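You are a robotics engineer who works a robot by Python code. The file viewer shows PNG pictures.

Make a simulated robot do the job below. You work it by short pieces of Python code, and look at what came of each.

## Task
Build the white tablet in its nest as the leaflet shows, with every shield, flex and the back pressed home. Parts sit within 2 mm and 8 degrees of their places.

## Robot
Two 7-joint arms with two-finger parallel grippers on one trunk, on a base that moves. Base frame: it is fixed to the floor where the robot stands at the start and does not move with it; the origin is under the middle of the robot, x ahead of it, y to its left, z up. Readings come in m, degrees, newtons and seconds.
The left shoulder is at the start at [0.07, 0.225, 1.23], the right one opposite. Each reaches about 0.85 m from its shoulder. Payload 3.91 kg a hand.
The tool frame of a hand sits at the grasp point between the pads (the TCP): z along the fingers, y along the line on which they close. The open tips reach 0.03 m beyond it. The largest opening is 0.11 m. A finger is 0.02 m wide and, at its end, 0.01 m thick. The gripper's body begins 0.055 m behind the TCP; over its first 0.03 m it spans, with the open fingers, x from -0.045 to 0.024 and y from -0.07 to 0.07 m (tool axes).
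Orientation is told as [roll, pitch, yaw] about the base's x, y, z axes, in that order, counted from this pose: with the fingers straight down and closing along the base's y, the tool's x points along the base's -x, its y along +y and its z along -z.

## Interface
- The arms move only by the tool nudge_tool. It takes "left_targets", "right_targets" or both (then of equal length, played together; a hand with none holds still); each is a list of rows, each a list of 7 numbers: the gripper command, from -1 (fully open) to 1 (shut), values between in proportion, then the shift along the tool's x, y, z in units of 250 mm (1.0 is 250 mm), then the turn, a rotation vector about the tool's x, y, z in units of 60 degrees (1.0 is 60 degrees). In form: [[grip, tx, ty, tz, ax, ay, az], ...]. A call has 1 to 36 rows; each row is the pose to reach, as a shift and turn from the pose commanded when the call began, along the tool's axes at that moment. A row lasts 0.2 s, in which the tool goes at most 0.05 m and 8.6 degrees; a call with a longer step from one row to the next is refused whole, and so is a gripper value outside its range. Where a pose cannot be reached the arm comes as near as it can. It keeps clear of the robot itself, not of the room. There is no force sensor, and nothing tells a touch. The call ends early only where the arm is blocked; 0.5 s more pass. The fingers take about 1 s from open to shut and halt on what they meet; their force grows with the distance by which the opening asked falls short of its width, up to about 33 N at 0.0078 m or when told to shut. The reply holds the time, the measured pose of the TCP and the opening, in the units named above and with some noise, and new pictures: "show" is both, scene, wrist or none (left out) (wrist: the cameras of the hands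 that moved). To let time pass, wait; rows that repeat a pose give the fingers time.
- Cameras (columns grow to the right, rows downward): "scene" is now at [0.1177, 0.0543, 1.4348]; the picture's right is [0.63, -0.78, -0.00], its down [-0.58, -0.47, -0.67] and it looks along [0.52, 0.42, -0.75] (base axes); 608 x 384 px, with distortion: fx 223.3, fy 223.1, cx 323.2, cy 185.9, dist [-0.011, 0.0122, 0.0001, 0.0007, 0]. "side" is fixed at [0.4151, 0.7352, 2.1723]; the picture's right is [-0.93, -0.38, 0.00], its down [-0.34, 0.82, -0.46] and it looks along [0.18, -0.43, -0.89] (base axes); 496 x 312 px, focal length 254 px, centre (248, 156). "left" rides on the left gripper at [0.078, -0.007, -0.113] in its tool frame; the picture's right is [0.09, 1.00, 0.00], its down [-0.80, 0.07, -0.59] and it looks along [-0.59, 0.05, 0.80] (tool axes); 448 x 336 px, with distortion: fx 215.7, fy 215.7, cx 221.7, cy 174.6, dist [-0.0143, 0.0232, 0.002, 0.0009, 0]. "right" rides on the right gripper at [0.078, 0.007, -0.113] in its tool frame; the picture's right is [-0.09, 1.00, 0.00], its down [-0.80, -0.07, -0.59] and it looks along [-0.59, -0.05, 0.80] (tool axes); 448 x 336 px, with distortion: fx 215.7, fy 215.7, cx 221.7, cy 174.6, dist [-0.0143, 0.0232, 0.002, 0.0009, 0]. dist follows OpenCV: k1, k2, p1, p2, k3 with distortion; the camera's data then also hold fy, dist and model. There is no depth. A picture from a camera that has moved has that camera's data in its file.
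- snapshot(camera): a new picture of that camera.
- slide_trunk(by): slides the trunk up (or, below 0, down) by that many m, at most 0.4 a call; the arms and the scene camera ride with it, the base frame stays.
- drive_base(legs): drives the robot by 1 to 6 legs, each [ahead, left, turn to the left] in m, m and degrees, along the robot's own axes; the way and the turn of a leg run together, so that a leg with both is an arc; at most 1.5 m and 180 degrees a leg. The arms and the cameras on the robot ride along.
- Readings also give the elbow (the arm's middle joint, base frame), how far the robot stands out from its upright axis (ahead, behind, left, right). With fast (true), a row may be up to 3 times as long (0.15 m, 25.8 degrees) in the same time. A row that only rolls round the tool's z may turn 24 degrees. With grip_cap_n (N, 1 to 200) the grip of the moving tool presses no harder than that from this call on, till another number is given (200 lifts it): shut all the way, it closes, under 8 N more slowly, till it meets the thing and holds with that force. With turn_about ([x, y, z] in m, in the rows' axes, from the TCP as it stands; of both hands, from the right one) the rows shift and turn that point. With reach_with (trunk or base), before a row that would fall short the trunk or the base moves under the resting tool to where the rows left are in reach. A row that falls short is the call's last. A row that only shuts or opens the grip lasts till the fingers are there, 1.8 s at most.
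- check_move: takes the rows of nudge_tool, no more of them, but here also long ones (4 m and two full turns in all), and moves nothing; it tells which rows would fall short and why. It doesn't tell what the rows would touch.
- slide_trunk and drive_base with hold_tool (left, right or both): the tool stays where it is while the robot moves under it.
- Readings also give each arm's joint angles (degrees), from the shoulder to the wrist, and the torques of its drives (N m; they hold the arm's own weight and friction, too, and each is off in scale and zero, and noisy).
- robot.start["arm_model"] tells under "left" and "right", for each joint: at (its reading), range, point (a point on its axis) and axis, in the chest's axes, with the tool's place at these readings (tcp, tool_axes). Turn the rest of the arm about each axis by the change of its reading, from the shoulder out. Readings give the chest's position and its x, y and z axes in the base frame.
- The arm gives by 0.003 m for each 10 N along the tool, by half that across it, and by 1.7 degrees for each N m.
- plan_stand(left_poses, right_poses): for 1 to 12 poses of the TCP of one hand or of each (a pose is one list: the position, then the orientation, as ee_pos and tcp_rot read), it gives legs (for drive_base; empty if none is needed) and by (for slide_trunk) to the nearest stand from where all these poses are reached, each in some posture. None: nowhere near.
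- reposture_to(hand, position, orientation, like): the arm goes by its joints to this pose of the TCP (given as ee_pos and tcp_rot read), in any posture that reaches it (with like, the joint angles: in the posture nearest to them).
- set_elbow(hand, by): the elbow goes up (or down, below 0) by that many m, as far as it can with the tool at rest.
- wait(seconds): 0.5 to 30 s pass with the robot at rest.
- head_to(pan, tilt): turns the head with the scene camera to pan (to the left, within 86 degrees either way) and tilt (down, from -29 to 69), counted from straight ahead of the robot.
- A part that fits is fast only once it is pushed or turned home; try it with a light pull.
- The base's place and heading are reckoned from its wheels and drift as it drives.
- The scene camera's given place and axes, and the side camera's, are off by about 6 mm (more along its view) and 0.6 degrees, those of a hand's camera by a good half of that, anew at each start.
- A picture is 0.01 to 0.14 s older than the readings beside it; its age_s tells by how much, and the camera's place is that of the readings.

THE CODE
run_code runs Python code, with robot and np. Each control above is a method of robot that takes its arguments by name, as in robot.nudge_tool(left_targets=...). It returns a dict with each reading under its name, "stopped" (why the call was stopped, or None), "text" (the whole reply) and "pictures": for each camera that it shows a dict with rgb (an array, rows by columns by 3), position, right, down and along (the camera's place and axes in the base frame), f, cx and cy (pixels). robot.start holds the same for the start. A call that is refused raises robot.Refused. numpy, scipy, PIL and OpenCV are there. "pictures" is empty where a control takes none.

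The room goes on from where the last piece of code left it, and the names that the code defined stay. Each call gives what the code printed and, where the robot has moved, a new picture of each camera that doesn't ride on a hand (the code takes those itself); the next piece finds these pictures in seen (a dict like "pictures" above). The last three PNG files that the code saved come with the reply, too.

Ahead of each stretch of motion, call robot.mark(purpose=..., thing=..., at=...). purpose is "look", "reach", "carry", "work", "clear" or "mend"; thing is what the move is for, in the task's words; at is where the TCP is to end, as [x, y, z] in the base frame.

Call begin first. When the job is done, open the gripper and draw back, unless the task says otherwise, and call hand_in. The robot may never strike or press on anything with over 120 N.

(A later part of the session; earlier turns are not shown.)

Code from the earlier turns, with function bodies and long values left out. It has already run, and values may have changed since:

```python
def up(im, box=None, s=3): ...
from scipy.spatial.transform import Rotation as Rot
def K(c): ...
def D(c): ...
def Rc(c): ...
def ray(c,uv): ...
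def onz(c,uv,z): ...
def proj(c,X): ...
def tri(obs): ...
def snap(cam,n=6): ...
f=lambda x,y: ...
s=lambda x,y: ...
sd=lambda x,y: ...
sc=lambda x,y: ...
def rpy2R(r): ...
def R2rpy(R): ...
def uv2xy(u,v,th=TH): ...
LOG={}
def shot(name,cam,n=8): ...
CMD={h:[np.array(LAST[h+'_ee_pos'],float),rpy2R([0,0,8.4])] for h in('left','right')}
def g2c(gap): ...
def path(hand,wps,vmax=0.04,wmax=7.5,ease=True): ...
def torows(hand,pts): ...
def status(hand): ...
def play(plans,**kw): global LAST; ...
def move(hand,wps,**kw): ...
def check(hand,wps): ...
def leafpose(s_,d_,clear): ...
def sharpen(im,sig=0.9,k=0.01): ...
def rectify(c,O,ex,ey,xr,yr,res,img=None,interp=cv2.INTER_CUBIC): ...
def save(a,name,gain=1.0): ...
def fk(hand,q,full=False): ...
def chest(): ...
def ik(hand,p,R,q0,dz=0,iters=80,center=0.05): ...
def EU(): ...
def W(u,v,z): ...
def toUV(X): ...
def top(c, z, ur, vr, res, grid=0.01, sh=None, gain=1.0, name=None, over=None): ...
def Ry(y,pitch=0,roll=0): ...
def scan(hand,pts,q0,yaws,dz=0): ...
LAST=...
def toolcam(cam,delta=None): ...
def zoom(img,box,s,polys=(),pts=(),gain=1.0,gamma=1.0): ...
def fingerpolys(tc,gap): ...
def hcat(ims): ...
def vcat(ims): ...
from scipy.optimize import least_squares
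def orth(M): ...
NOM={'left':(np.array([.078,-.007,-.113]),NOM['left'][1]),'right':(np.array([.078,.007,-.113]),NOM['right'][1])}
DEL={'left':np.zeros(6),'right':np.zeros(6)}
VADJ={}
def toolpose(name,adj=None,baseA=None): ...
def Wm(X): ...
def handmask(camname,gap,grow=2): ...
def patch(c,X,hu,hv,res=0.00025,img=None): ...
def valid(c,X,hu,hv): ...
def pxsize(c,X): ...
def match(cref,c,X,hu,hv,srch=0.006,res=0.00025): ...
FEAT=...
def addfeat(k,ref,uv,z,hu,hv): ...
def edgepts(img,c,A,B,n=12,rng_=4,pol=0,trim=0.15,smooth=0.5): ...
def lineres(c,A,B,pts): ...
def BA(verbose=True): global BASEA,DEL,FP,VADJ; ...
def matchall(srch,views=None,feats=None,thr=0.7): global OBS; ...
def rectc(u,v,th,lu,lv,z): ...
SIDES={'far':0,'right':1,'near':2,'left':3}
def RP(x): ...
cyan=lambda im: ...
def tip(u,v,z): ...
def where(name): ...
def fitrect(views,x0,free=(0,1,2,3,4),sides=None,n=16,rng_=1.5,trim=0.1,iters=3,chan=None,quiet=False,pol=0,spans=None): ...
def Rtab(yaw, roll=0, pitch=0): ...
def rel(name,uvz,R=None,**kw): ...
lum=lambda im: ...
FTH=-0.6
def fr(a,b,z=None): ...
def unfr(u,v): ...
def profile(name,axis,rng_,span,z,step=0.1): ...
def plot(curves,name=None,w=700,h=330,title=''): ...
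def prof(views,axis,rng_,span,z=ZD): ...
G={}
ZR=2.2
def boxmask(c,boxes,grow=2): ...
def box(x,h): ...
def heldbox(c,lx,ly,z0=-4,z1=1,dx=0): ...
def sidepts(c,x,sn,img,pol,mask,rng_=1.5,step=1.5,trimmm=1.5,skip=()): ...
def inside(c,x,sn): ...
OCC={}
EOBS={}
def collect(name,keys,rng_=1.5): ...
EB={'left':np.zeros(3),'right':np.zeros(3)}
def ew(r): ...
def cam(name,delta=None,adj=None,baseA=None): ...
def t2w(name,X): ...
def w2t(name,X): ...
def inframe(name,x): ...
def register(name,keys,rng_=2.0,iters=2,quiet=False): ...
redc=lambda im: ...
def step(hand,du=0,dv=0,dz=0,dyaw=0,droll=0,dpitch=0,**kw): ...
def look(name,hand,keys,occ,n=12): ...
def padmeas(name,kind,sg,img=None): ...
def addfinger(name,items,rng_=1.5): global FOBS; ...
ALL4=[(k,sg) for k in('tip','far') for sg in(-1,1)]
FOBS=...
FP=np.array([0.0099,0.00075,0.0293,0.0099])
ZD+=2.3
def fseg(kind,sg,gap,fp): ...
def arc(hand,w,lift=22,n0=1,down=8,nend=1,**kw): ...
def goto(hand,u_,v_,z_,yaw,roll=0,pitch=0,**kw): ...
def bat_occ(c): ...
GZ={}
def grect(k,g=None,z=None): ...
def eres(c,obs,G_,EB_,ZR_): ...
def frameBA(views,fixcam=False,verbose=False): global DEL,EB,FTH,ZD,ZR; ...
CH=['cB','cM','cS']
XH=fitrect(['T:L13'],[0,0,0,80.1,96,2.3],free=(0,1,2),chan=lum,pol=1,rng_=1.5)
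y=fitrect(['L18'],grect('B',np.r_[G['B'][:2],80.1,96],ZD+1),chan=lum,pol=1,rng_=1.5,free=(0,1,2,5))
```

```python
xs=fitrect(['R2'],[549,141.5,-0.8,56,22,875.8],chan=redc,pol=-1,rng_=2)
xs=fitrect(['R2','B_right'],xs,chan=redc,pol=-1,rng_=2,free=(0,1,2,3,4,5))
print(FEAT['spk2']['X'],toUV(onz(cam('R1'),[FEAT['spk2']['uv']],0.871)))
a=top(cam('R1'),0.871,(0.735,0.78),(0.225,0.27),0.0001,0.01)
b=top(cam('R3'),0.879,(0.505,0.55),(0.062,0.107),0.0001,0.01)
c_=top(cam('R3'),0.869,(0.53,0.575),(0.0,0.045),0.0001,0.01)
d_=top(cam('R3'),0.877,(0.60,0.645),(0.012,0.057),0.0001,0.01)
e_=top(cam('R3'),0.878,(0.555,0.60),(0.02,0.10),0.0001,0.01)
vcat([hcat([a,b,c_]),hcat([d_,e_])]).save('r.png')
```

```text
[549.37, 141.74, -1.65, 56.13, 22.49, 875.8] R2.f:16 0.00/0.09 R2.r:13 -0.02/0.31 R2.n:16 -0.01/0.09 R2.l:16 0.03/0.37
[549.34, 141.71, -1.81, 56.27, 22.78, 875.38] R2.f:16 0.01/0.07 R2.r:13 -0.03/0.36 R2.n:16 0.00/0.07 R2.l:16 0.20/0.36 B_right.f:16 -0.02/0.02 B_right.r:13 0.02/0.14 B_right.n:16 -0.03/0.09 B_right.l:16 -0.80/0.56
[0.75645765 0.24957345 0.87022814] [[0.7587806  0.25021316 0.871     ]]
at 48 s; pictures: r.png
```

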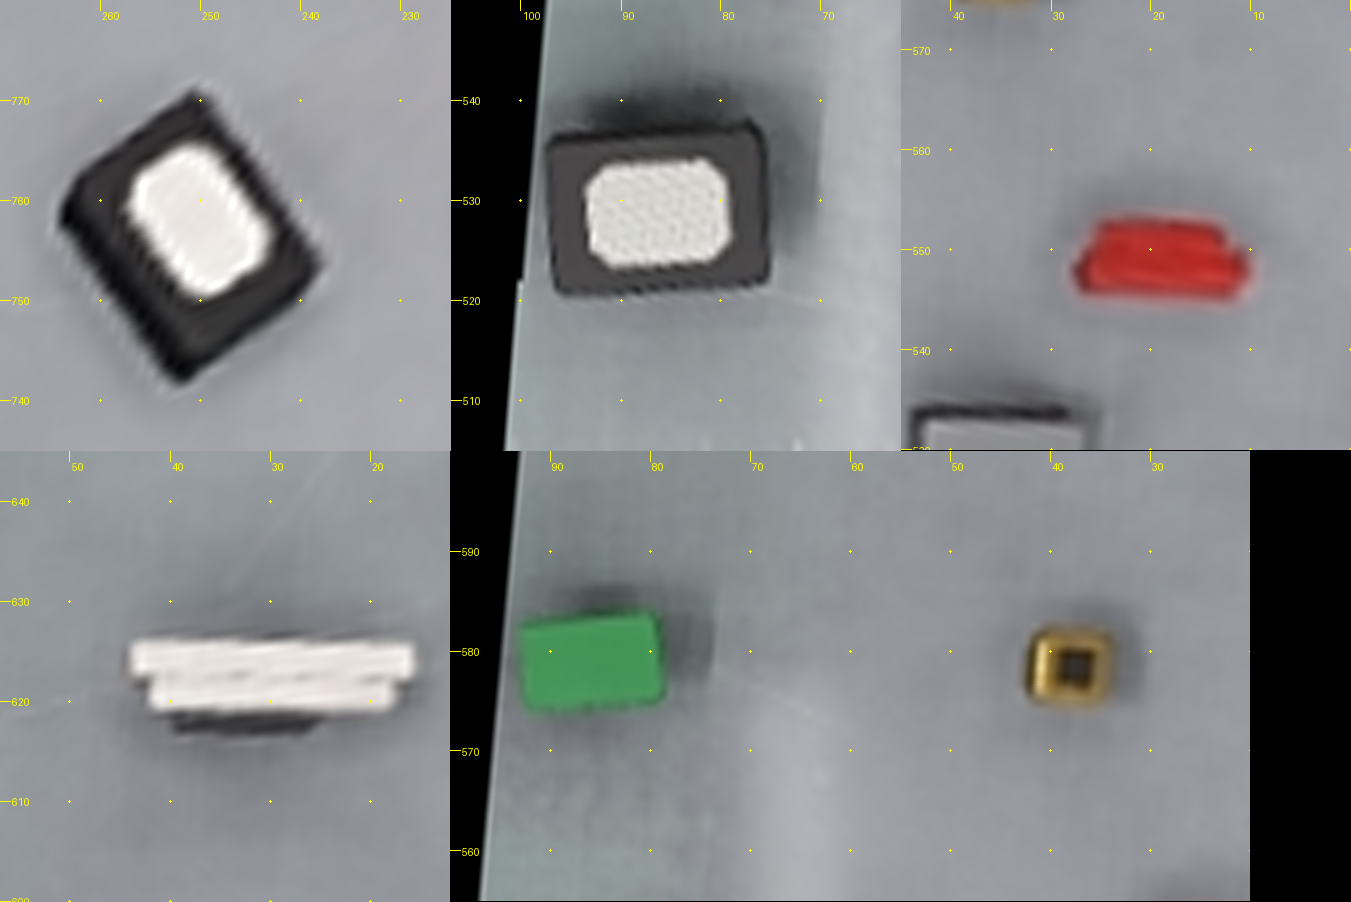

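```python
robot.mark(purpose='reach',thing='small board',at=list(tip(549.4,141.7,874)))
pl=path('left',[step('left',10,0,10,n=1),goto('left',750,251,902,-144.5,g=g2c(0.034),v=0.035),goto('left',757.7,250,888,-144.5,g=g2c(0.034),hold=1)])
pr=path('right',[dict(n=3),goto('right',550,135,902,-91.7,g=g2c(0.068),v=0.035),goto('right',549.4,141.7,889,-91.7,g=g2c(0.066),hold=1)])
play({'left':pl,'right':pr})
shot('R4','right',10);where('R4');shot('L19','left',10);where('L19')
xs=fitrect(['R4'],[549.4,141.7,-1.7,56,22.2,875.6],chan=redc,pol=-1,rng_=2.5)
hcat([up(LOG['R4']['rgb'],(130,20,320,190),4),up(LOG['L19']['rgb'],(150,60,300,200),5)]).save('r.png')
```

```text
left t 51.4 ee [0.7114 0.3617 0.9199] [0.0, 0.1, -135.8] gap 0.0678 err mm [ 0.2 -0.   1.9] deg [ 0.07 -0.07 -0.  ] q [96.2, 3.4, -115.4, 53.4, -73.0, 19.5, -2.5] elbow [0.4585, 0.4948, 1.2526] chest z 1.2298 stopped None
right t 51.4 ee [0.5211 0.2203 0.9206] [-0.1, 0.0, -83.0] gap 0.0663 err mm [-0.5 -2.9  1.6] deg [-0.01  0.1   0.  ] q [109.2, 19.6, -119.4, 114.0, -62.2, 7.5, -87.0] elbow [0.5142, -0.0344, 1.3161] chest z 1.2298 stopped None
R4 tip uvz [549.68 138.68 890.11] rpy [  0.05   0.07 -91.74] gap 0.0663 cmd tip [549.4 141.7 889. ]
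L19 tip uvz [758.58 249.97 888.83] rpy [  -0.31   -0.04 -144.68] gap 0.0678 cmd tip [757.7 250.  888. ]
[551.19, 140.92, -1.37, 56.32, 22.41, 875.6] R4.f:16 0.03/0.22 R4.r:16 0.00/0.13 R4.n:16 0.05/0.16 R4.l:16 -0.02/0.40
at 52 s; pictures: scene, side, r.png
```

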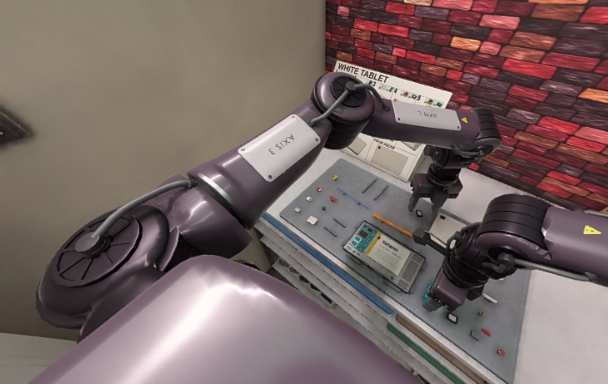

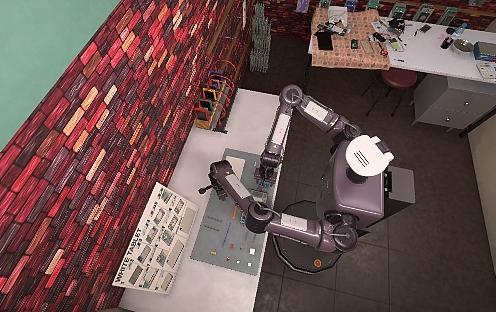

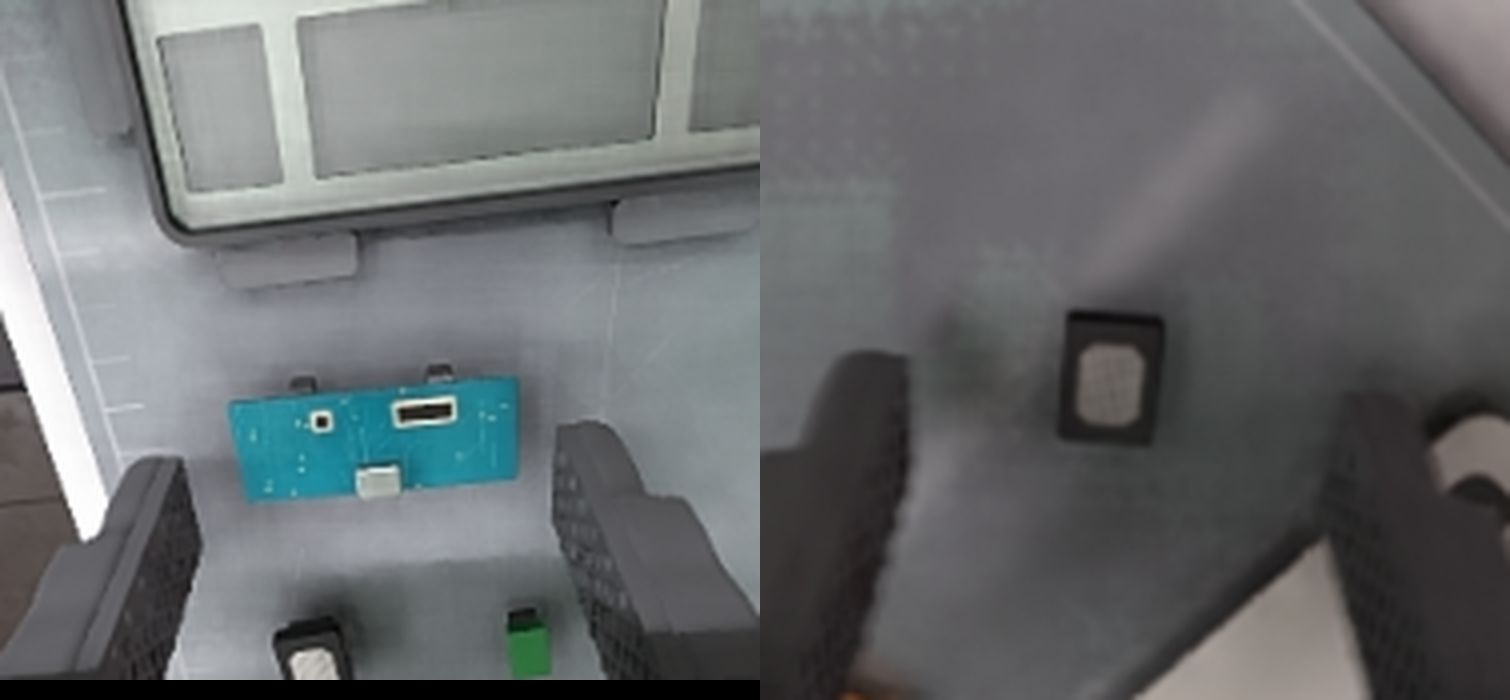

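```python
register('R4',['S','SN','SF','RIM']);where('R4')
xs=fitrect(['R4','R2'],[549.4,141.7,-1.5,56.2,22.2,875.6],chan=redc,pol=-1,rng_=2.5,free=(0,1,2,3,4))
x=fitrect(['T:R4'],[1,2,0,56.1,22.2,-14.5],chan=redc,pol=-1,rng_=2.5,free=(0,1,2,5))
move('right',[rel('R4',[xs[0],xs[1]-0.15,873.9],Rtab(-90+xs[2]),g=g2c(0.063),v=0.008,hold=1)])
print(LAST['left_finger_gap'])
shot('R5','right',10);register('R5',['S','SN','SF','RIM']);where('R5')
x=fitrect(['T:R5'],[0,0,0,56.1,22.2,1.7],chan=redc,pol=-1,rng_=2,free=(0,1,2,5))
x=fitrect(['R5'],xs,chan=redc,pol=-1,rng_=2,free=(0,1,2,3,4))
```

```text
R4 adj [-1.68  0.49  0.35] [0.04 0.01 0.1 ] S.f -0.07 S.r -0.03 S.n 0.04 S.l 0.02 SN.f 0.03 SN.r -0.07 SN.n -0.01 SN.l -0.06 SF.f 0.12 SF.r 0.01 SF.n -0.05 SF.l -0.01 RIM.f -0.15 RIM.r -0.01 RIM.n 0.04
R4 tip uvz [548.09 139.44 890.46] rpy [  0.04   0.11 -91.65] gap 0.0663 cmd tip [549.4 141.7 889. ]
[549.47, 141.58, -1.38, 56.32, 22.46, 875.6] R4.f:16 -0.18/0.22 R4.r:16 -0.06/0.14 R4.n:16 0.10/0.19 R4.l:16 0.09/0.40 R2.f:16 0.20/0.08 R2.r:13 0.10/0.11 R2.n:16 -0.06/0.08 R2.l:16 -0.27/0.53
[1.44, 2.56, 0.4, 56.1, 22.2, -13.81] T:R4.f:16 0.05/0.22 T:R4.r:16 -0.03/0.14 T:R4.n:16 0.06/0.15 T:R4.l:16 -0.12/0.40
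right t 54.2 ee [0.5213 0.223  0.9019] [-0.3, 0.0, -82.9] gap 0.0632 err mm [-1.4 -2.4 -0.5] deg [ 0.08  0.27 -0.17] q [107.0, 18.5, -120.6, 112.3, -61.0, 5.8, -87.7] elbow [0.5163, -0.0312, 1.3048] chest z 1.2298 stopped None
0.0333
R5 adj [ 0.15 -0.11  0.75] [ 0.03 -0.04  0.17] S.f -0.03 S.r 0.01 S.n 0.03 S.l 0.03 SN.f 0.01 SN.r -0.03 SN.n -0.01 SN.l -0.06 SF.f 0.17 SF.r -0.01 SF.n -0.04 SF.l -0.05 RIM.f -0.18 RIM.r -0.04 RIM.n 0.03
R5 tip uvz [549.29 140.99 873.39] rpy [ -0.12   0.02 -91.67] gap 0.0632 cmd tip [550.78 143.7  872.44]
[0.34, 0.59, -0.11, 56.1, 22.2, 2.5] T:R5.f:16 0.06/0.22 T:R5.r:15 -0.16/0.24 T:R5.n:16 1.17/0.43 T:R5.l:16 -0.25/0.72
[550.1, 141.52, -1.31, 55.22, 22.81, 875.6] R5.f:16 -0.00/0.22 R5.r:14 -0.05/0.20 R5.n:16 -0.04/0.36 R5.l:16 -0.01/0.64
at 54 s; pictures: scene, side
```

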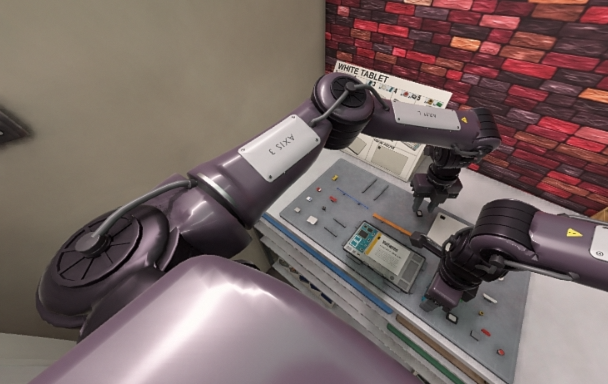

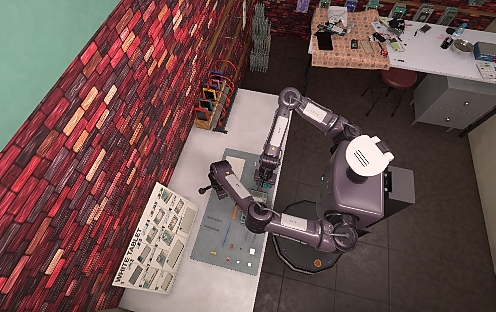

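```python
move('right',[dict(g=1.0)],grip_cap_n=9)
def off(name):
    c=cam(name);pc,Rm=c['cmd'];return toUV(pc+Rm@[0,0,.03]-c['T']-c['R']@[0,0,.03])*1e3
OFF={'right':off('R5'),'left':np.array([-0.2,0.3,-0.1])}
tg=grect('S');o=OFF['right']
robot.mark(purpose='carry',thing='small board',at=list(tip(tg[0],tg[1],874)))
move('right',arc('right',goto('right',tg[0]+o[0],tg[1]-0.5+o[1],ZD+6.5+o[2],-90+FTH,g=1.0),lift=14))
look('R6','right',['SF','SN','RIM'],lambda c:[heldbox(c,23,57,-4,1)],n=10)
for ch,pl in((redc,-1),(cyan,1)): XH=fitrect(['T:R6'],[0,0.5,0,56.1,22.2,2.4],chan=ch,pol=pl,rng_=1.5,free=(1,2,4),sides=['left','right'],n=40)
up(LOG['R6']['rgb'],(140,80,310,190),7).save('r.png')
print(inframe('R6',XH),G['S'])
```

```text
right t 55.2 ee [0.5215 0.223  0.9024] [-0.2, -0.2, -83.1] gap 0.0554 err mm [-1.2 -2.4 -0. ] deg [-0.11  0.14 -0.37] q [107.1, 18.4, -120.6, 112.3, -61.2, 5.7, -87.6] elbow [0.5154, -0.0314, 1.3073] chest z 1.2298 stopped None
right t 56.7 ee [0.5357 0.284  0.9092] [-0.1, 0.0, -81.6] gap 0.0554 err mm [-1.3 -3.2  0.7] deg [-0.01  0.1   0.19] q [105.3, 7.9, -117.5, 101.0, -62.5, 10.1, -88.2] elbow [0.5202, 0.0246, 1.3004] chest z 1.2298 stopped None
R6 adj [0.34 0.23 1.4 ] [-0.03 -0.02  0.14] SF.f 0.15 SF.l -0.05 SN.n -0.02 SN.l 0.05 RIM.f -0.08 RIM.n 0.04
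R6 tip uvz [572.64 200.28 878.41] rpy [  0.11   0.02 -90.22] gap 0.0554 cmd tip [574.3  202.67 878.52]
[0.0, 1.08, 0.44, 56.1, 21.97, 2.4] T:R6.l:40 -0.00/0.44 T:R6.r:40 0.03/0.29
[0.0, 0.78, 0.77, 56.1, 22.01, 2.4] T:R6.l:40 -0.01/0.09 T:R6.r:34 -0.01/0.12
(array([  1.27739869, -74.93597179,   1.03544291,   7.84185182]), array([7.90088505, 7.8928988 , 7.78281859, 7.79080483])) [  1.45544932 -75.5205994   56.78167476  22.7542949 ]
at 57 s; pictures: scene, side, r.png
```

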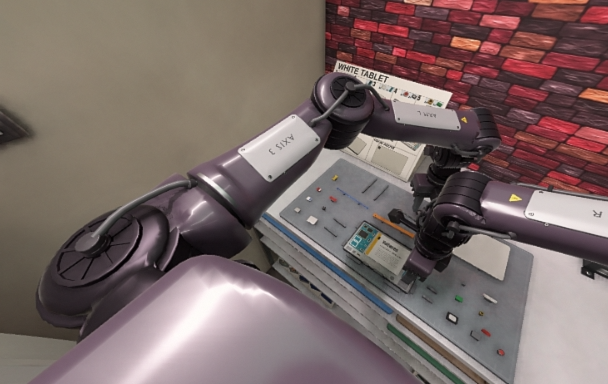

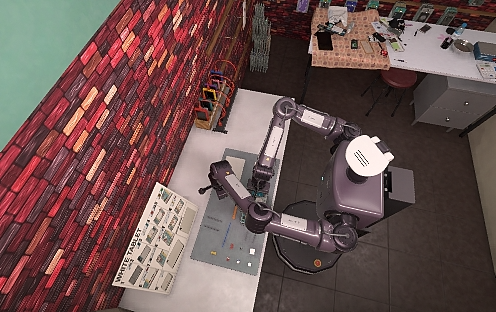

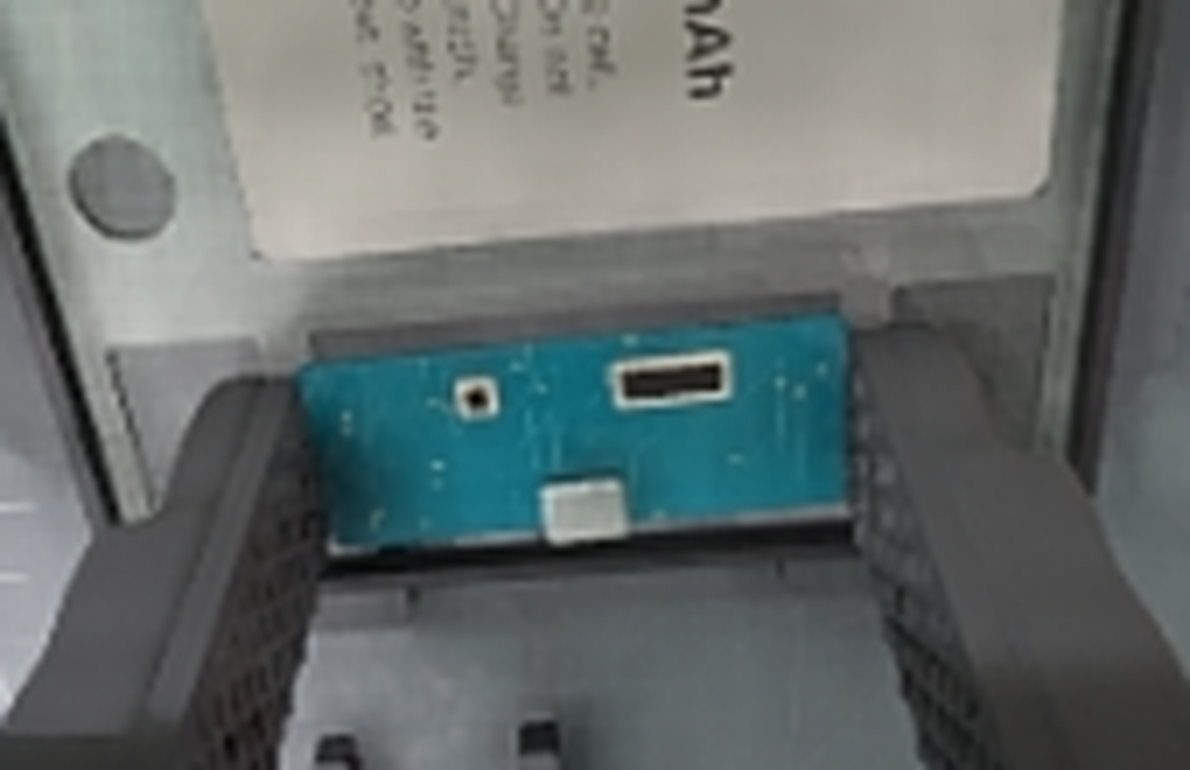

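```python
XH=np.array([0,0.8,0.6,55.8,21.9,2.4])
sb_occ=lambda c:[heldbox(c,22.5,56,-2.6,-1,dx=0.8)]
OCC['R6']=sb_occ;register('R6',['S','SF','SN','RIM']);e=inframe('R6',XH)[0];print(e)
move('right',[step('right',G['S'][0]-e[0],G['S'][1]-e[1],-(e[3]-2.4-0.7),-e[2],n=2,hold=2)])
look('R7','right',['S','SF','SN','RIM'],sb_occ,n=10)
print(inframe('R7',XH)[0]-np.r_[G['S'][:2],0,0],LOG['R6']['last']['right_joint torques'],LAST['right_joint torques'])
print(match(cam('T:R6'),cam('T:R7'),np.array([5,5,3])/1e3,.016,.003,srch=.002))
```

```text
R6 adj [0.34 0.23 1.4 ] [-0.03 -0.02  0.15] S.l 0.03 SF.f 0.15 SF.l -0.06 SN.n -0.02 SN.l 0.05 RIM.f -0.08 RIM.n 0.04
[  1.2793095  -74.91000453   0.8729514    7.84278484]
right t 57.6 ee [0.5366 0.2831 0.9038] [-0.2, 0.0, -82.7] gap 0.0554 err mm [-0.7 -3.5  0. ] deg [-0.03  0.2  -0.04] q [104.7, 8.0, -117.8, 100.6, -62.3, 9.7, -87.6] elbow [0.5163, 0.0245, 1.2992] chest z 1.2298 stopped None
R7 adj [ 0.84 -0.23  0.2 ] [-0.01 -0.02  0.17] S.l 0.01 SF.f 0.21 SF.l -0.04 SN.n 0.03 SN.l -0.01 RIM.f -0.09 RIM.r -0.13 RIM.n -0.00
R7 tip uvz [573.3  199.36 874.  ] rpy [  0.01   0.06 -91.24] gap 0.0554 cmd tip [574.48 202.06 873.78]
[ 0.50729626 -0.30422002 -0.15108925  3.42975452] [14.19, 1.89, 5.79, -0.83, 0.12, -0.06, 0.01] [13.96, 1.55, 5.85, -1.08, -0.02, -0.03, 0.06]
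(array([-0.00000016, -0.0000068 ,  0.        ]), np.float32(0.999169))
at 58 s; pictures: scene, side
```

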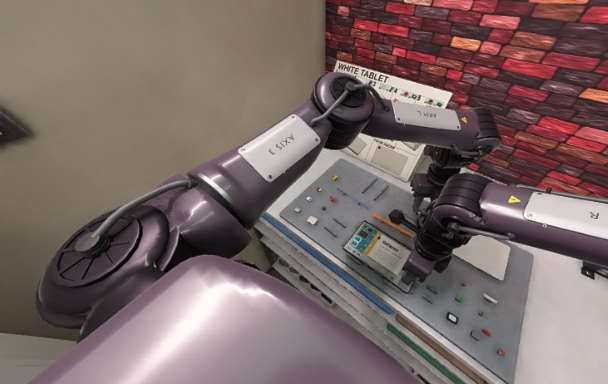

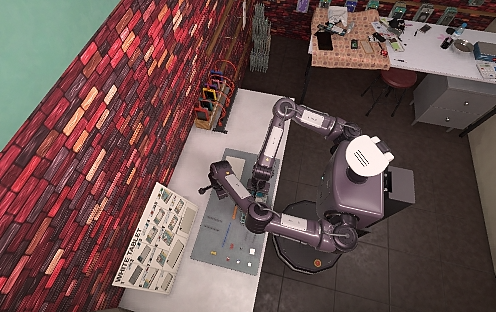

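```python
robot.mark(purpose='clear',thing='small board',at=list(CMD['right'][0]+[0,0,0.012]))
w=step('right',-0.4,0.25,-0.3,0.1)
move('right',[w,dict(w,g=g2c(0.063),gnow=True,hold=3),step('right',0,0,12,n=2)])
look('R8','right',['SF','SN','RIM'],lambda c:[],n=10)
up(LOG['R8']['rgb'],(140,70,310,190),7).save('r.png')
# connector slots as measured in the hand, compared with where they lie now
SB={}
for k,x0 in {'sBig':[10.5,6.5,0,10,3],'sCo':[-9.8,6.5,0,2.3,2.3]}.items():
    y=fitrect(['T:R6'],x0+[3.2],chan=lum,pol=-1,rng_=2,free=(0,1,3,4),n=8,trim=.25)
    t=np.radians(XH[2]);d=y[:2]-XH[:2];SB[k]=np.array([d[0]*np.cos(t)+d[1]*np.sin(t),-d[0]*np.sin(t)+d[1]*np.cos(t),y[3],y[4]])
    z=fitrect(['R8'],[*fr(*(G['S'][:2]+SB[k][:2])),FTH,y[3],y[4],ZD-0.4],chan=lum,pol=-1,rng_=2,free=(0,1),n=8,trim=.25);print(k,SB[k].round(2),(unfr(z[0],z[1])-G['S'][:2]-SB[k][:2]).round(2))
```

```text
right t 59.9 ee [0.5374 0.2829 0.9167] [-0.2, 0.0, -82.7] gap 0.0636 err mm [ 0.1 -3.7  0.9] deg [-0.03  0.2  -0.04] q [106.1, 8.6, -116.7, 101.4, -63.3, 10.9, -87.4] elbow [0.5198, 0.0223, 1.3013] chest z 1.2298 stopped None
R8 adj [-0.04  0.6   0.6 ] [0.03 0.01 0.17] SF.f 0.36 SF.n 0.02 SF.l -0.03 SN.f -0.03 SN.n 0.03 SN.l -0.04 RIM.f -0.08 RIM.r -0.09 RIM.n -0.01
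R8 tip uvz [573.46 198.94 886.57] rpy [ -0.02   0.05 -91.23] gap 0.0636 cmd tip [574.48 202.06 885.78]
[10.01, 6.58, 0.0, 9.87, 2.9, 3.2] T:R6.f:8 -0.01/0.02 T:R6.r:8 0.01/0.28 T:R6.n:8 -0.01/0.02 T:R6.l:8 0.04/0.02
[583.11, 205.95, -0.49, 9.87, 2.9, 872.57] R8.f:8 0.09/0.06 R8.r:8 -0.01/0.17 R8.n:8 0.09/0.02 R8.l:8 -0.01/0.05
sBig [10.07  5.68  9.87  2.9 ] [ 0.19 -0.11]
[-10.08, 6.41, 0.0, 1.77, 1.75, 3.2] T:R6.f:8 -0.01/0.04 T:R6.r:8 -0.01/0.01 T:R6.n:8 -0.00/0.01 T:R6.l:8 -0.00/0.01
[563.09, 206.36, -0.49, 1.77, 1.75, 872.57] R8.f:8 -0.08/0.00 R8.r:8 -0.05/0.02 R8.n:8 -0.07/0.01 R8.l:8 -0.03/0.03
sCo [-10.02   5.72   1.77   1.75] [0.25 0.09]
at 60 s; pictures: scene, side, r.png
```

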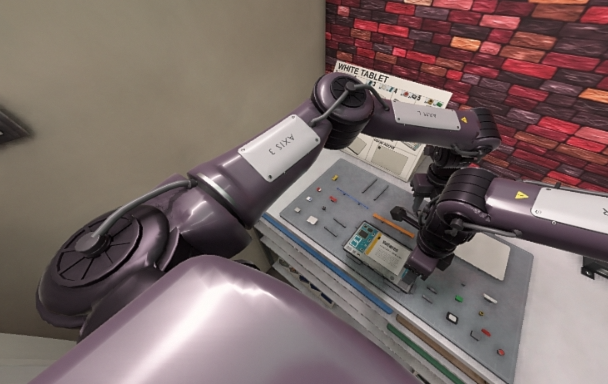

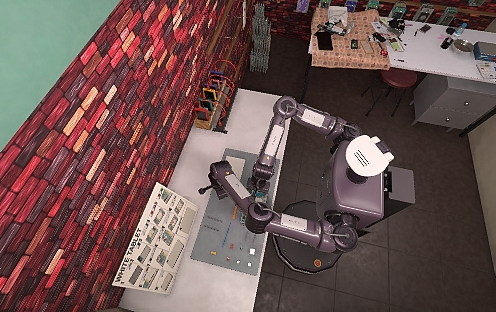

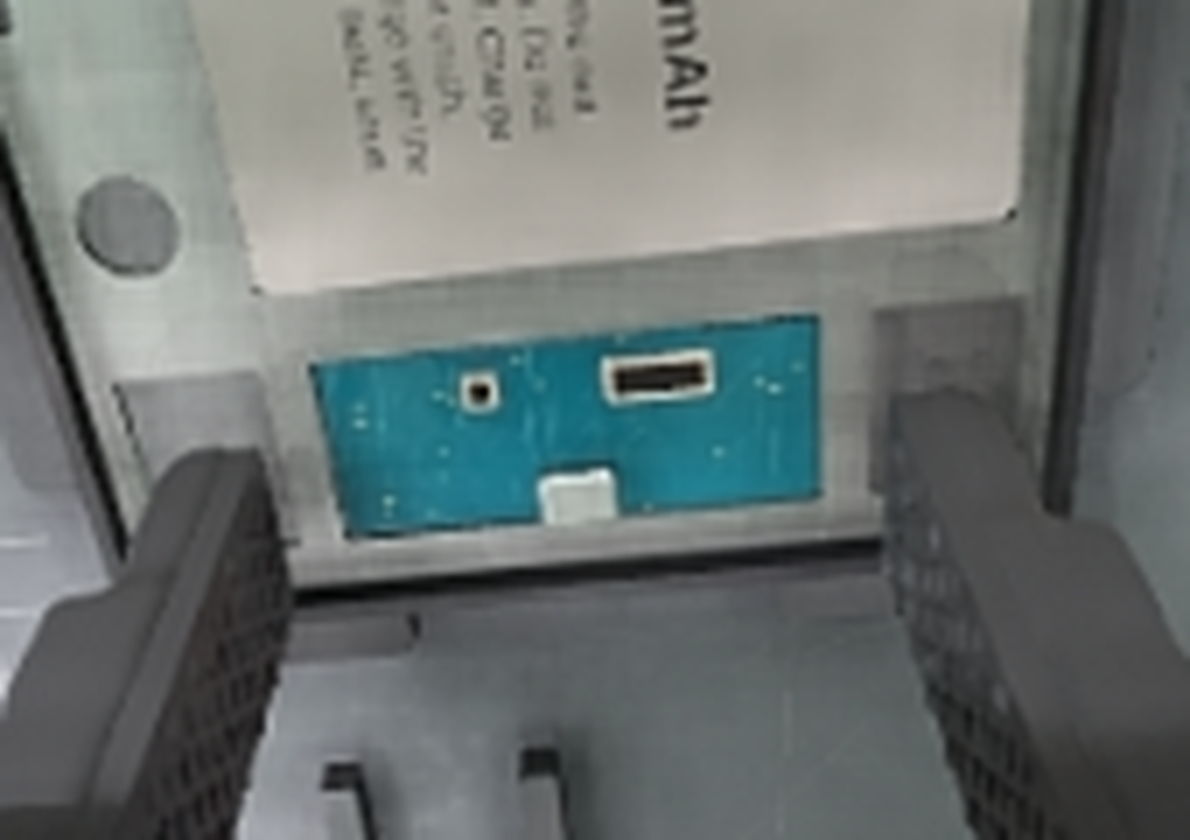

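```python
for k in SB:
    z=fitrect(['R8'],[*fr(*(G['S'][:2]+SB[k][:2])),FTH,SB[k][2],SB[k][3],ZD-0.4],chan=lum,pol=-1,rng_=2,free=(0,1),n=8,trim=.25,quiet=True)
    G[k]=np.r_[unfr(z[0],z[1]),SB[k][2:]];GZ[k]=-0.4
for h,vs in(('left',['L1','L5','L9','L13','L14','L15','L16','L17','L18']),('right',['R1','R2','R4','R5','R6','R7','R8'])):
    A=[]
    for v in vs:
        c=cam(v);T0,R0_=toolpose(v,np.zeros(6));Re=rpy2R(c['rot']);tp=c['T']+c['R']@[0,0,.03]
        A.append(np.r_[toUV(tp-c['ee']-Re@[0,0,.03])*1e3,toUV(tp-T0-R0_@[0,0,.03])*1e3,toUV(Rot.from_matrix(c['R']@Re.T).as_rotvec(degrees=True)),toUV(Rot.from_matrix(c['R']@R0_.T).as_rotvec(degrees=True)),toUV(Rot.from_matrix(c['R']@c['cmd'][1].T).as_rotvec(degrees=True))])
    A=np.array(A);print(h,'\n mean',A.mean(0).round(2),'\n sd  ',A.std(0).round(2))
```

```text
left 
 mean [ 0.19 -0.12 -0.22  0.23 -0.06 -0.18 -0.06  0.09  0.03 -0.04  0.07  0.04 -0.02  0.11 -0.07] 
 sd   [0.22 0.7  0.3  0.51 0.57 0.69 0.12 0.07 0.07 0.11 0.05 0.07 0.13 0.09 0.18]
right 
 mean [ 0.06  0.28  0.08  0.02  0.27  0.48  0.04 -0.12  0.07 -0.   -0.01  0.11 -0.    0.03  0.05] 
 sd   [0.28 0.51 0.71 0.7  0.43 0.47 0.05 0.11 0.08 0.03 0.02 0.07 0.13 0.09 0.15]
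at 60 s; pictures: none, as the robot has not moved
```

```python
_tp0=toolpose
def toolpose(name,adj=None,baseA=None):
    p=LOG[name]
    if not p.get('avg'): return _tp0(name,adj,baseA)
    t,Rm=NOM[p['cam']];R1=Rc(p)@Rm.T;T1=p['position']-R1@t;R2_=rpy2R(p['rot'])
    R=Rot.from_matrix([R1,R2_]).mean([.6,.4]).as_matrix();T=(T1+p['ee'])/2
    a=VADJ.get(name,np.zeros(6)) if adj is None else adj
    return T+a[:3],Rot.from_rotvec(a[3:]).as_matrix()@R
_shot0=shot
def shot(name,camn,n=8):
    p=_shot0(name,camn,n)
    if camn in('left','right'): p['avg']=True
    return p
LOG['R3']['avg']=True;LOG['L19']['avg']=True
OBJ={}
def oedge(c,o,x,sn):
    y=np.array(x[:6])
    if len(x)>6 and inside(c,y,sn)<0: y[5]-=x[6]
    return y
def ocollect(c,o,x,rng_):
    mask=handmask(c['cam'],c['gap'],o.get('grow',2));img=o['chan'](c['rgbf']);out=[]
    for sn in o.get('sides',SIDES):
        pts=sidepts(c,oedge(c,o,x,sn),sn,img,o['pol'],mask,rng_,step=1.0,trimmm=o.get('trim',1.5))
        if len(pts)>=2: out.append((sn,pts))
    return out
def ores(c,o,x,obs):
    r=[]
    for sn,pts in obs:
        Cx=Wm(RP(oedge(c,o,x,sn)));i=SIDES[sn];r.append(lineres(c,Cx[i],Cx[i+1],pts))
    return r
def multi(objs,freeviews=(),rng0=2.5,iters=3,quiet=False):
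    """objs: name -> (views, free indices)"""
    fv=list(freeviews)
    for it in range(iters):
        obs={(k,v):ocollect(cam(v),OBJ[k],OBJ[k]['x'],rng0 if it==0 else 1.2) for k,(vs,fr_) in objs.items() for v in vs}
        x0=np.concatenate([OBJ[k]['x'][list(objs[k][1])] for k in objs]+[VADJ.get(v,np.zeros(6))*1e3 for v in fv]);no=len(x0)-6*len(fv)
        def un(x):
            X={};i=0
            for k in objs:
                y=OBJ[k]['x'].copy();n=len(objs[k][1]);y[list(objs[k][1])]=x[i:i+n];i+=n;X[k]=y
            return X,{v:x[no+6*j:no+6*j+6]/1e3 for j,v in enumerate(fv)}
        def res(x,split=False):
            X,va=un(x);cs={v:(cam(v,None,va[v]) if v in va else cam(v)) for v in set(v for k,v in obs)}
            R_={kv:ores(cs[kv[1]],OBJ[kv[0]],X[kv[0]],o) for kv,o in obs.items()}
            if split: return R_
            r=[ew(e) for e in R_.values()]+[va[v]/([.0004]*3+[.0015]*3) for v in va]+[(x[:no]-x0[:no])*0.1]
            for v in va:
                if v in EOBS: r.append(ew(eres(cs[v],EOBS[v],G,EB,ZR)))
            return np.concatenate(r)
        s_=least_squares(res,x0,loss='soft_l1',max_nfev=10);X,va=un(s_.x)
        for k in X: OBJ[k]['x']=X[k]
        VADJ.update(va)
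    if not quiet:
        R_=res(s_.x,True)
        for k in objs: print(k,OBJ[k]['x'].round(2).tolist(),' '.join('%s[%s]'%(v,' '.join('%s%.2f'%(sn[0],np.median(e)) for (sn,_),e in zip(obs[k,v],R_[k,v]))) for v in objs[k][0]))
        for v in fv: print(v,(VADJ[v][:3]*1e3).round(2),np.degrees(VADJ[v][3:]).round(2))
green=lambda im:im[...,1]-(im[...,0]+im[...,2])/2
redx=lambda im:im[...,0]-(im[...,1]+im[...,2])/2
OBJ['spkN']=dict(x=np.array([528.7,86.3,-3,10.6,14.3,879.]),chan=lum,pol=1,trim=3)
OBJ['jack']=dict(x=np.array([579,85.8,-4,9,14,878.5,4]),chan=green,pol=1)
OBJ['sens']=dict(x=np.array([578.3,37.5,0,3.6,3.6,878.]),chan=lum,pol=-1,trim=1)
OBJ['motor']=dict(x=np.array([531,-8,0,6.5,6.5,877.5]),chan=redx,pol=1,trim=3)
print(toUV(onz(cam('R3'),[(100+441/5-.4,710/5-.4)],.8775)))
OBJ['motor']['x'][:2]=toUV(onz(cam('R3'),[(100+441/5-.4,710/5-.4)],.8775))[0,:2]*1e3
multi({'spkN':(['R2','R3','R4'],range(6)),'jack':(['R2','R3','R4'],range(7)),'sens':(['R2','R3'],(0,1,3,4,5))},['R3'])
multi({'motor':(['R3'],(0,1,3,4))})
```

```text
[[ 0.52826878 -0.00825768  0.8775    ]]
spkN [529.1, 88.04, 3.54, 9.98, 13.93, 881.55] R2[f0.04 r-0.07 n-0.14 l0.04] R3[f0.03 r0.06 n0.06 l0.03] R4[f-0.06 r-0.03 n0.03 l-0.08]
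jack [578.61, 87.67, 4.3, 8.9, 13.89, 881.11, 1.36] R2[f0.02 r0.06 n-0.01 l-0.25] R3[f-0.01 r-0.02 n-0.03 l0.04] R4[f-0.01 r-0.04 n0.03 l0.14]
sens [578.0, 40.62, 0.0, 3.64, 4.04, 881.75] R2[f0.12 r0.08 n0.10 l0.08] R3[f-0.04 r-0.04 n-0.06 l-0.05]
R3 [-0.6   1.5   0.31] [0.04 0.03 0.06]
motor [527.82, -7.25, 0.0, 6.79, 6.9, 877.5] R3[f-0.02 r-0.02 n-0.01 l-0.01]
at 60 s; pictures: none, as the robot has not moved
```

```python
VADJ['R3']=np.zeros(6)
o=OFF['right']=np.array([1.2,2.8,-0.5])
robot.mark(purpose='reach',thing='speaker',at=list(tip(529,86.5,877)))
move('right',[step('right',-3,-6,10,n=1),goto('right',531+o[0],95+o[1],900+o[2],-86.5,g=g2c(0.028),gnow=True,v=0.03),goto('right',529+o[0],86.5+o[1],891+o[2],-86.5,g=g2c(0.028),hold=2)],grip_cap_n=200)
shot('R9','right',10);where('R9')
up(LOG['R9']['rgb'],(120,0,340,200),5).save('r.png')
OBJ['spkN']['x'][[1,5]]=86.5,879;OBJ['jack']['x'][[1,5]]=86,879
multi({'spkN':(['R2','R3','R9'],range(6)),'jack':(['R2','R3','R9'],range(7)),'sens':(['R2','R3'],(0,1,3,4,5))},['R3','R9'])
```

```text
right t 62.0 ee [0.5101 0.1655 0.921 ] [0.1, -0.1, -77.9] gap 0.0283 err mm [-0.5 -3.   0.5] deg [-0.08 -0.12 -0.1 ] q [111.9, 29.5, -123.2, 122.7, -61.8, 4.4, -94.9] elbow [0.4985, -0.0889, 1.322] chest z 1.2298 stopped None
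R9 tip uvz [529.04  86.21 891.11] rpy [  0.19  -0.1  -86.69] gap 0.0283 cmd tip [530.2  89.3 890.5]
spkN [528.63, 86.72, 3.64, 10.05, 14.06, 879.41] R2[f-0.05 r-0.03 n-0.08 l-0.00] R3[f-0.01 r0.04 n0.04 l0.02] R9[f0.08 r-0.01 n0.00 l0.00]
jack [578.77, 86.32, 4.12, 8.95, 14.14, 878.65, 1.53] R2[f0.00 r0.01 n-0.05 l-0.07] R3[f-0.04 r0.01 n-0.08 l0.07] R9[f0.05 r-0.04 n0.11 l-0.05]
sens [578.14, 38.64, 0.0, 3.69, 4.09, 879.37] R2[f0.11 r0.08 n0.11 l0.08] R3[f-0.04 r-0.05 n-0.07 l-0.05]
R3 [-0.4   0.22  0.42] [0.03 0.03 0.05]
R9 [-0.67 -0.26 -0.37] [-0.    0.03 -0.  ]
at 62 s; pictures: scene, side, r.png
```

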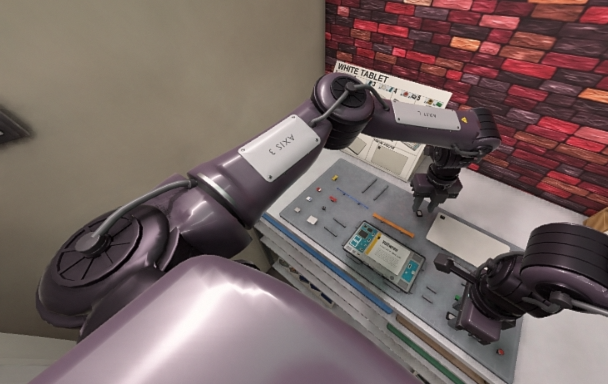

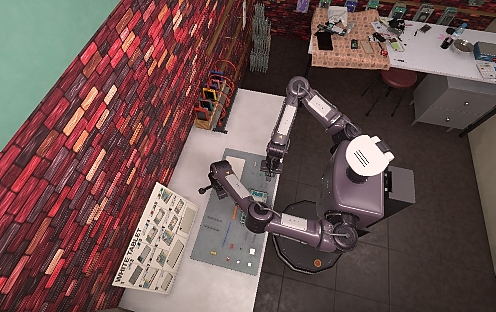

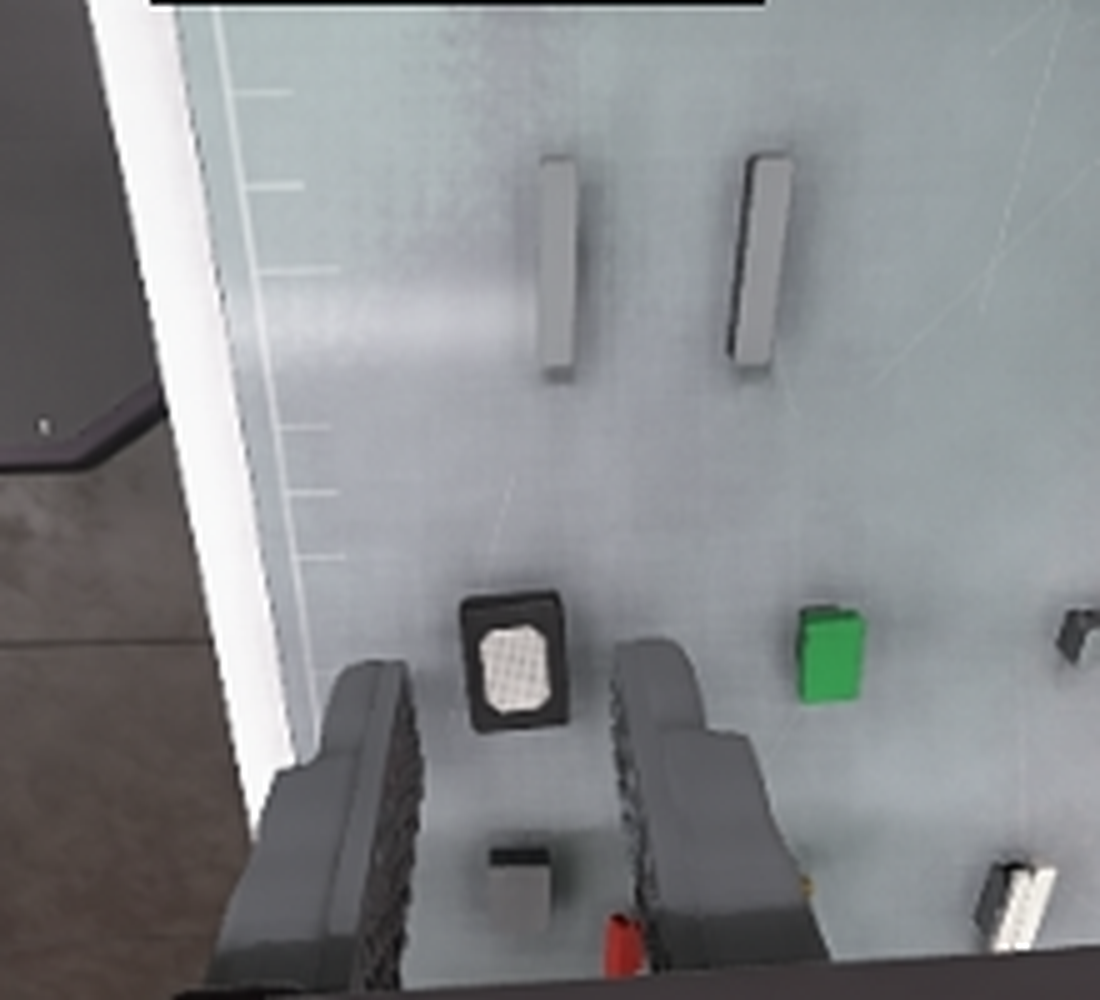

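```python
addfinger('R9',[('tip',-1),('tip',1),('end',1),('end',-1)],2)
addfinger('R4',ALL4,2)
for o_ in FOBS:
    if o_[5] in('R9','R4','R2'): print(o_[5],o_[1],o_[2],round(float(np.median(lineres(toolcam('right',DEL['right']),*fseg(o_[1],o_[2],o_[3],FP),o_[4]))),2),end=' | ')
print()
obsR=[o for o in FOBS if o[0]=='right' and o[1]!='end']
def res(x):
    d=DEL['right'].copy();d[1:3]=x[:2]/1e3;d[3:]+=x[4:7]/1e3;tc=toolcam('right',d);fp=[x[3]/1e3,x[2]/1e3,FP[2],0.01]
    return np.r_[ew([lineres(tc,*fseg(o[1],o[2],o[3],fp),o[4]) for o in obsR]),x[4:7]/1.5]
s_=least_squares(res,np.r_[DEL['right'][1:3]*1e3,0.7,9.9,0,0,0]);print(round(2*s_.cost,1),s_.x.round(2),DEL['right']*1e3)
x=OBJ['spkN']['x']
move('right',[rel('R9',[x[0],x[1],877.0],Rtab(-90+x[2]),g=g2c(0.023),v=0.008,hold=1)])
shot('R10','right',10)
multi({'spkN':(['R2','R3','R9','R10'],range(6)),'jack':(['R2','R3','R9','R10'],range(7))},['R3','R9','R10']);where('R10')
print(w2t('R10',OBJ['spkN']['x'][[0,1,5]]))
```

```text
R2 end -1 -0.48 | R2 end 1 0.12 | R2 tip -1 -0.09 | R2 tip 1 0.16 | R2 far 1 -0.1 | R9 tip -1 -0.15 | R9 end 1 0.03 | R9 end -1 -0.01 | R4 tip -1 -0.15 | R4 tip 1 0.37 | R4 far -1 -0.03 | R4 far 1 0.05 | 
26.8 [-1.08 -0.78  0.48  9.18  0.01  0.3  -0.02] [-1.84427499 -1.10034773 -1.16733485 -4.33972916 -3.9726409  -0.02109274]
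right t 62.8 ee [0.5099 0.167  0.9073] [-0.1, -0.1, -77.5] gap 0.0234 err mm [-1.  -2.1  0.5] deg [-0.18 -0.1  -0.03] q [110.1, 28.7, -124.0, 121.5, -60.8, 2.8, -95.9] elbow [0.5039, -0.0851, 1.3142] chest z 1.2298 stopped None
spkN [528.75, 87.13, 3.47, 10.01, 14.06, 880.11] R2[f-0.07 r-0.02 n-0.08 l0.02] R3[f-0.01 r0.07 n0.03 l0.04] R9[f0.07 r0.01 n-0.00 l0.04] R10[f0.01 r-0.06 n-0.03 l-0.08]
jack [578.73, 86.73, 3.94, 8.9, 14.11, 879.41, 1.66] R2[f-0.00 r0.05 n-0.06 l-0.03] R3[f-0.05 r0.01 n-0.09 l0.08] R9[f0.06 r0.01 n0.11 l-0.01] R10[f0.00 r-0.09 n0.03 l-0.13]
R3 [-0.5   0.6   0.51] [0.04 0.03 0.03]
R9 [-0.59 -0.08 -0.18] [-0.    0.02 -0.01]
R10 [-0.06 -0.42 -0.28] [0.01 0.02 0.01]
R10 tip uvz [529.09  87.46 877.54] rpy [  0.03  -0.14 -86.16] gap 0.0234 cmd tip [530.5   89.97 876.76]
[-0.3639895  -0.30962743  2.56341275]
at 63 s; pictures: scene, side
```

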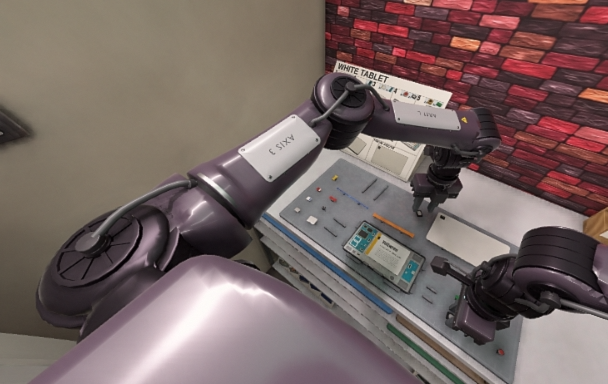

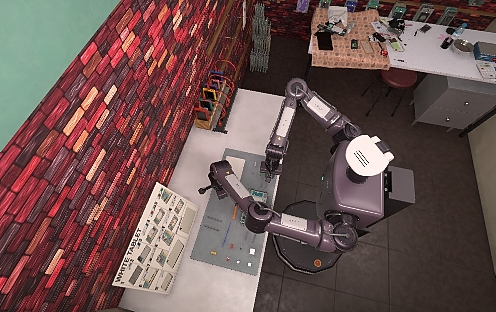

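```python
move('right',[dict(g=1.0)],grip_cap_n=9)
tg=grect('SN');o=off('R10');print(o)
robot.mark(purpose='carry',thing='speaker',at=list(tip(tg[0],tg[1],878)))
move('right',arc('right',goto('right',tg[0]+o[0],tg[1]+0.3+o[1],ZD+8.5+o[2],-90+FTH,g=1.0),lift=14))
SBK=['sBig','sCo']
look('R11','right',['SF','SN','RIM']+SBK,lambda c:[heldbox(c,22.5,16.5,-2.6,2.6)],n=10)
def held(name,x0,chan,pol,free=(0,1,2,3,4),quiet=False,**kw):
    OBJ['_']=dict(x=np.array(x0,float),chan=chan,pol=pol,**kw);multi({'_':(['T:'+name],free)},quiet=quiet);return OBJ['_']['x'].copy()
XH=held('R11',[0,-0.3,0,10,14,2.4],lum,1,trim=3,grow=0)
up(LOG['R11']['rgb'],(170,60,320,190),7).save('r.png')
print(inframe('R11',XH)[0]-np.r_[G['SN'][:2],0,0])
```

```text
right t 63.7 ee [0.5097 0.1668 0.9068] [-0.2, 0.0, -77.5] gap 0.0157 err mm [-1.2 -2.3  0. ] deg [-0.11  0.02 -0.03] q [110.0, 28.8, -124.1, 121.4, -60.7, 2.9, -96.2] elbow [0.5023, -0.0873, 1.3131] chest z 1.2298 stopped None
[ 1.41007422  2.50686483 -0.77833754]
right t 65.5 ee [0.4941 0.2787 0.9102] [-0.1, 0.0, -81.7] gap 0.0157 err mm [-1.2 -3.1 -0.5] deg [-0.01  0.1   0.09] q [105.7, 8.6, -116.0, 109.0, -62.9, 7.2, -81.4] elbow [0.5176, 0.0221, 1.3029] chest z 1.2303 stopped None
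R11 adj [ 0.06 -0.2   0.17] [-0.01 -0.11  0.17] SF.f 0.16 SF.r 0.15 SF.n -0.06 SF.l -0.04 SN.l -0.09 RIM.f -0.06 RIM.r -0.14 RIM.n -0.05 sBig.f -0.14 sBig.r -0.06 sBig.n 0.18 sBig.l 0.12 sCo.f -0.11 sCo.r -0.08 sCo.n -0.03 sCo.l -0.10
R11 tip uvz [530.31 200.68 880.69] rpy [  0.06   0.09 -90.24] gap 0.0157 cmd tip [532.26 203.65 880.69]
_ [-0.05, -0.73, 0.63, 9.9, 14.21, 2.4] T:R11[f0.00 r0.02 n-0.00 l-0.04]
[-0.58059902 -0.90478861  0.88890792 10.1214397 ]
at 65 s; pictures: scene, side, r.png
```

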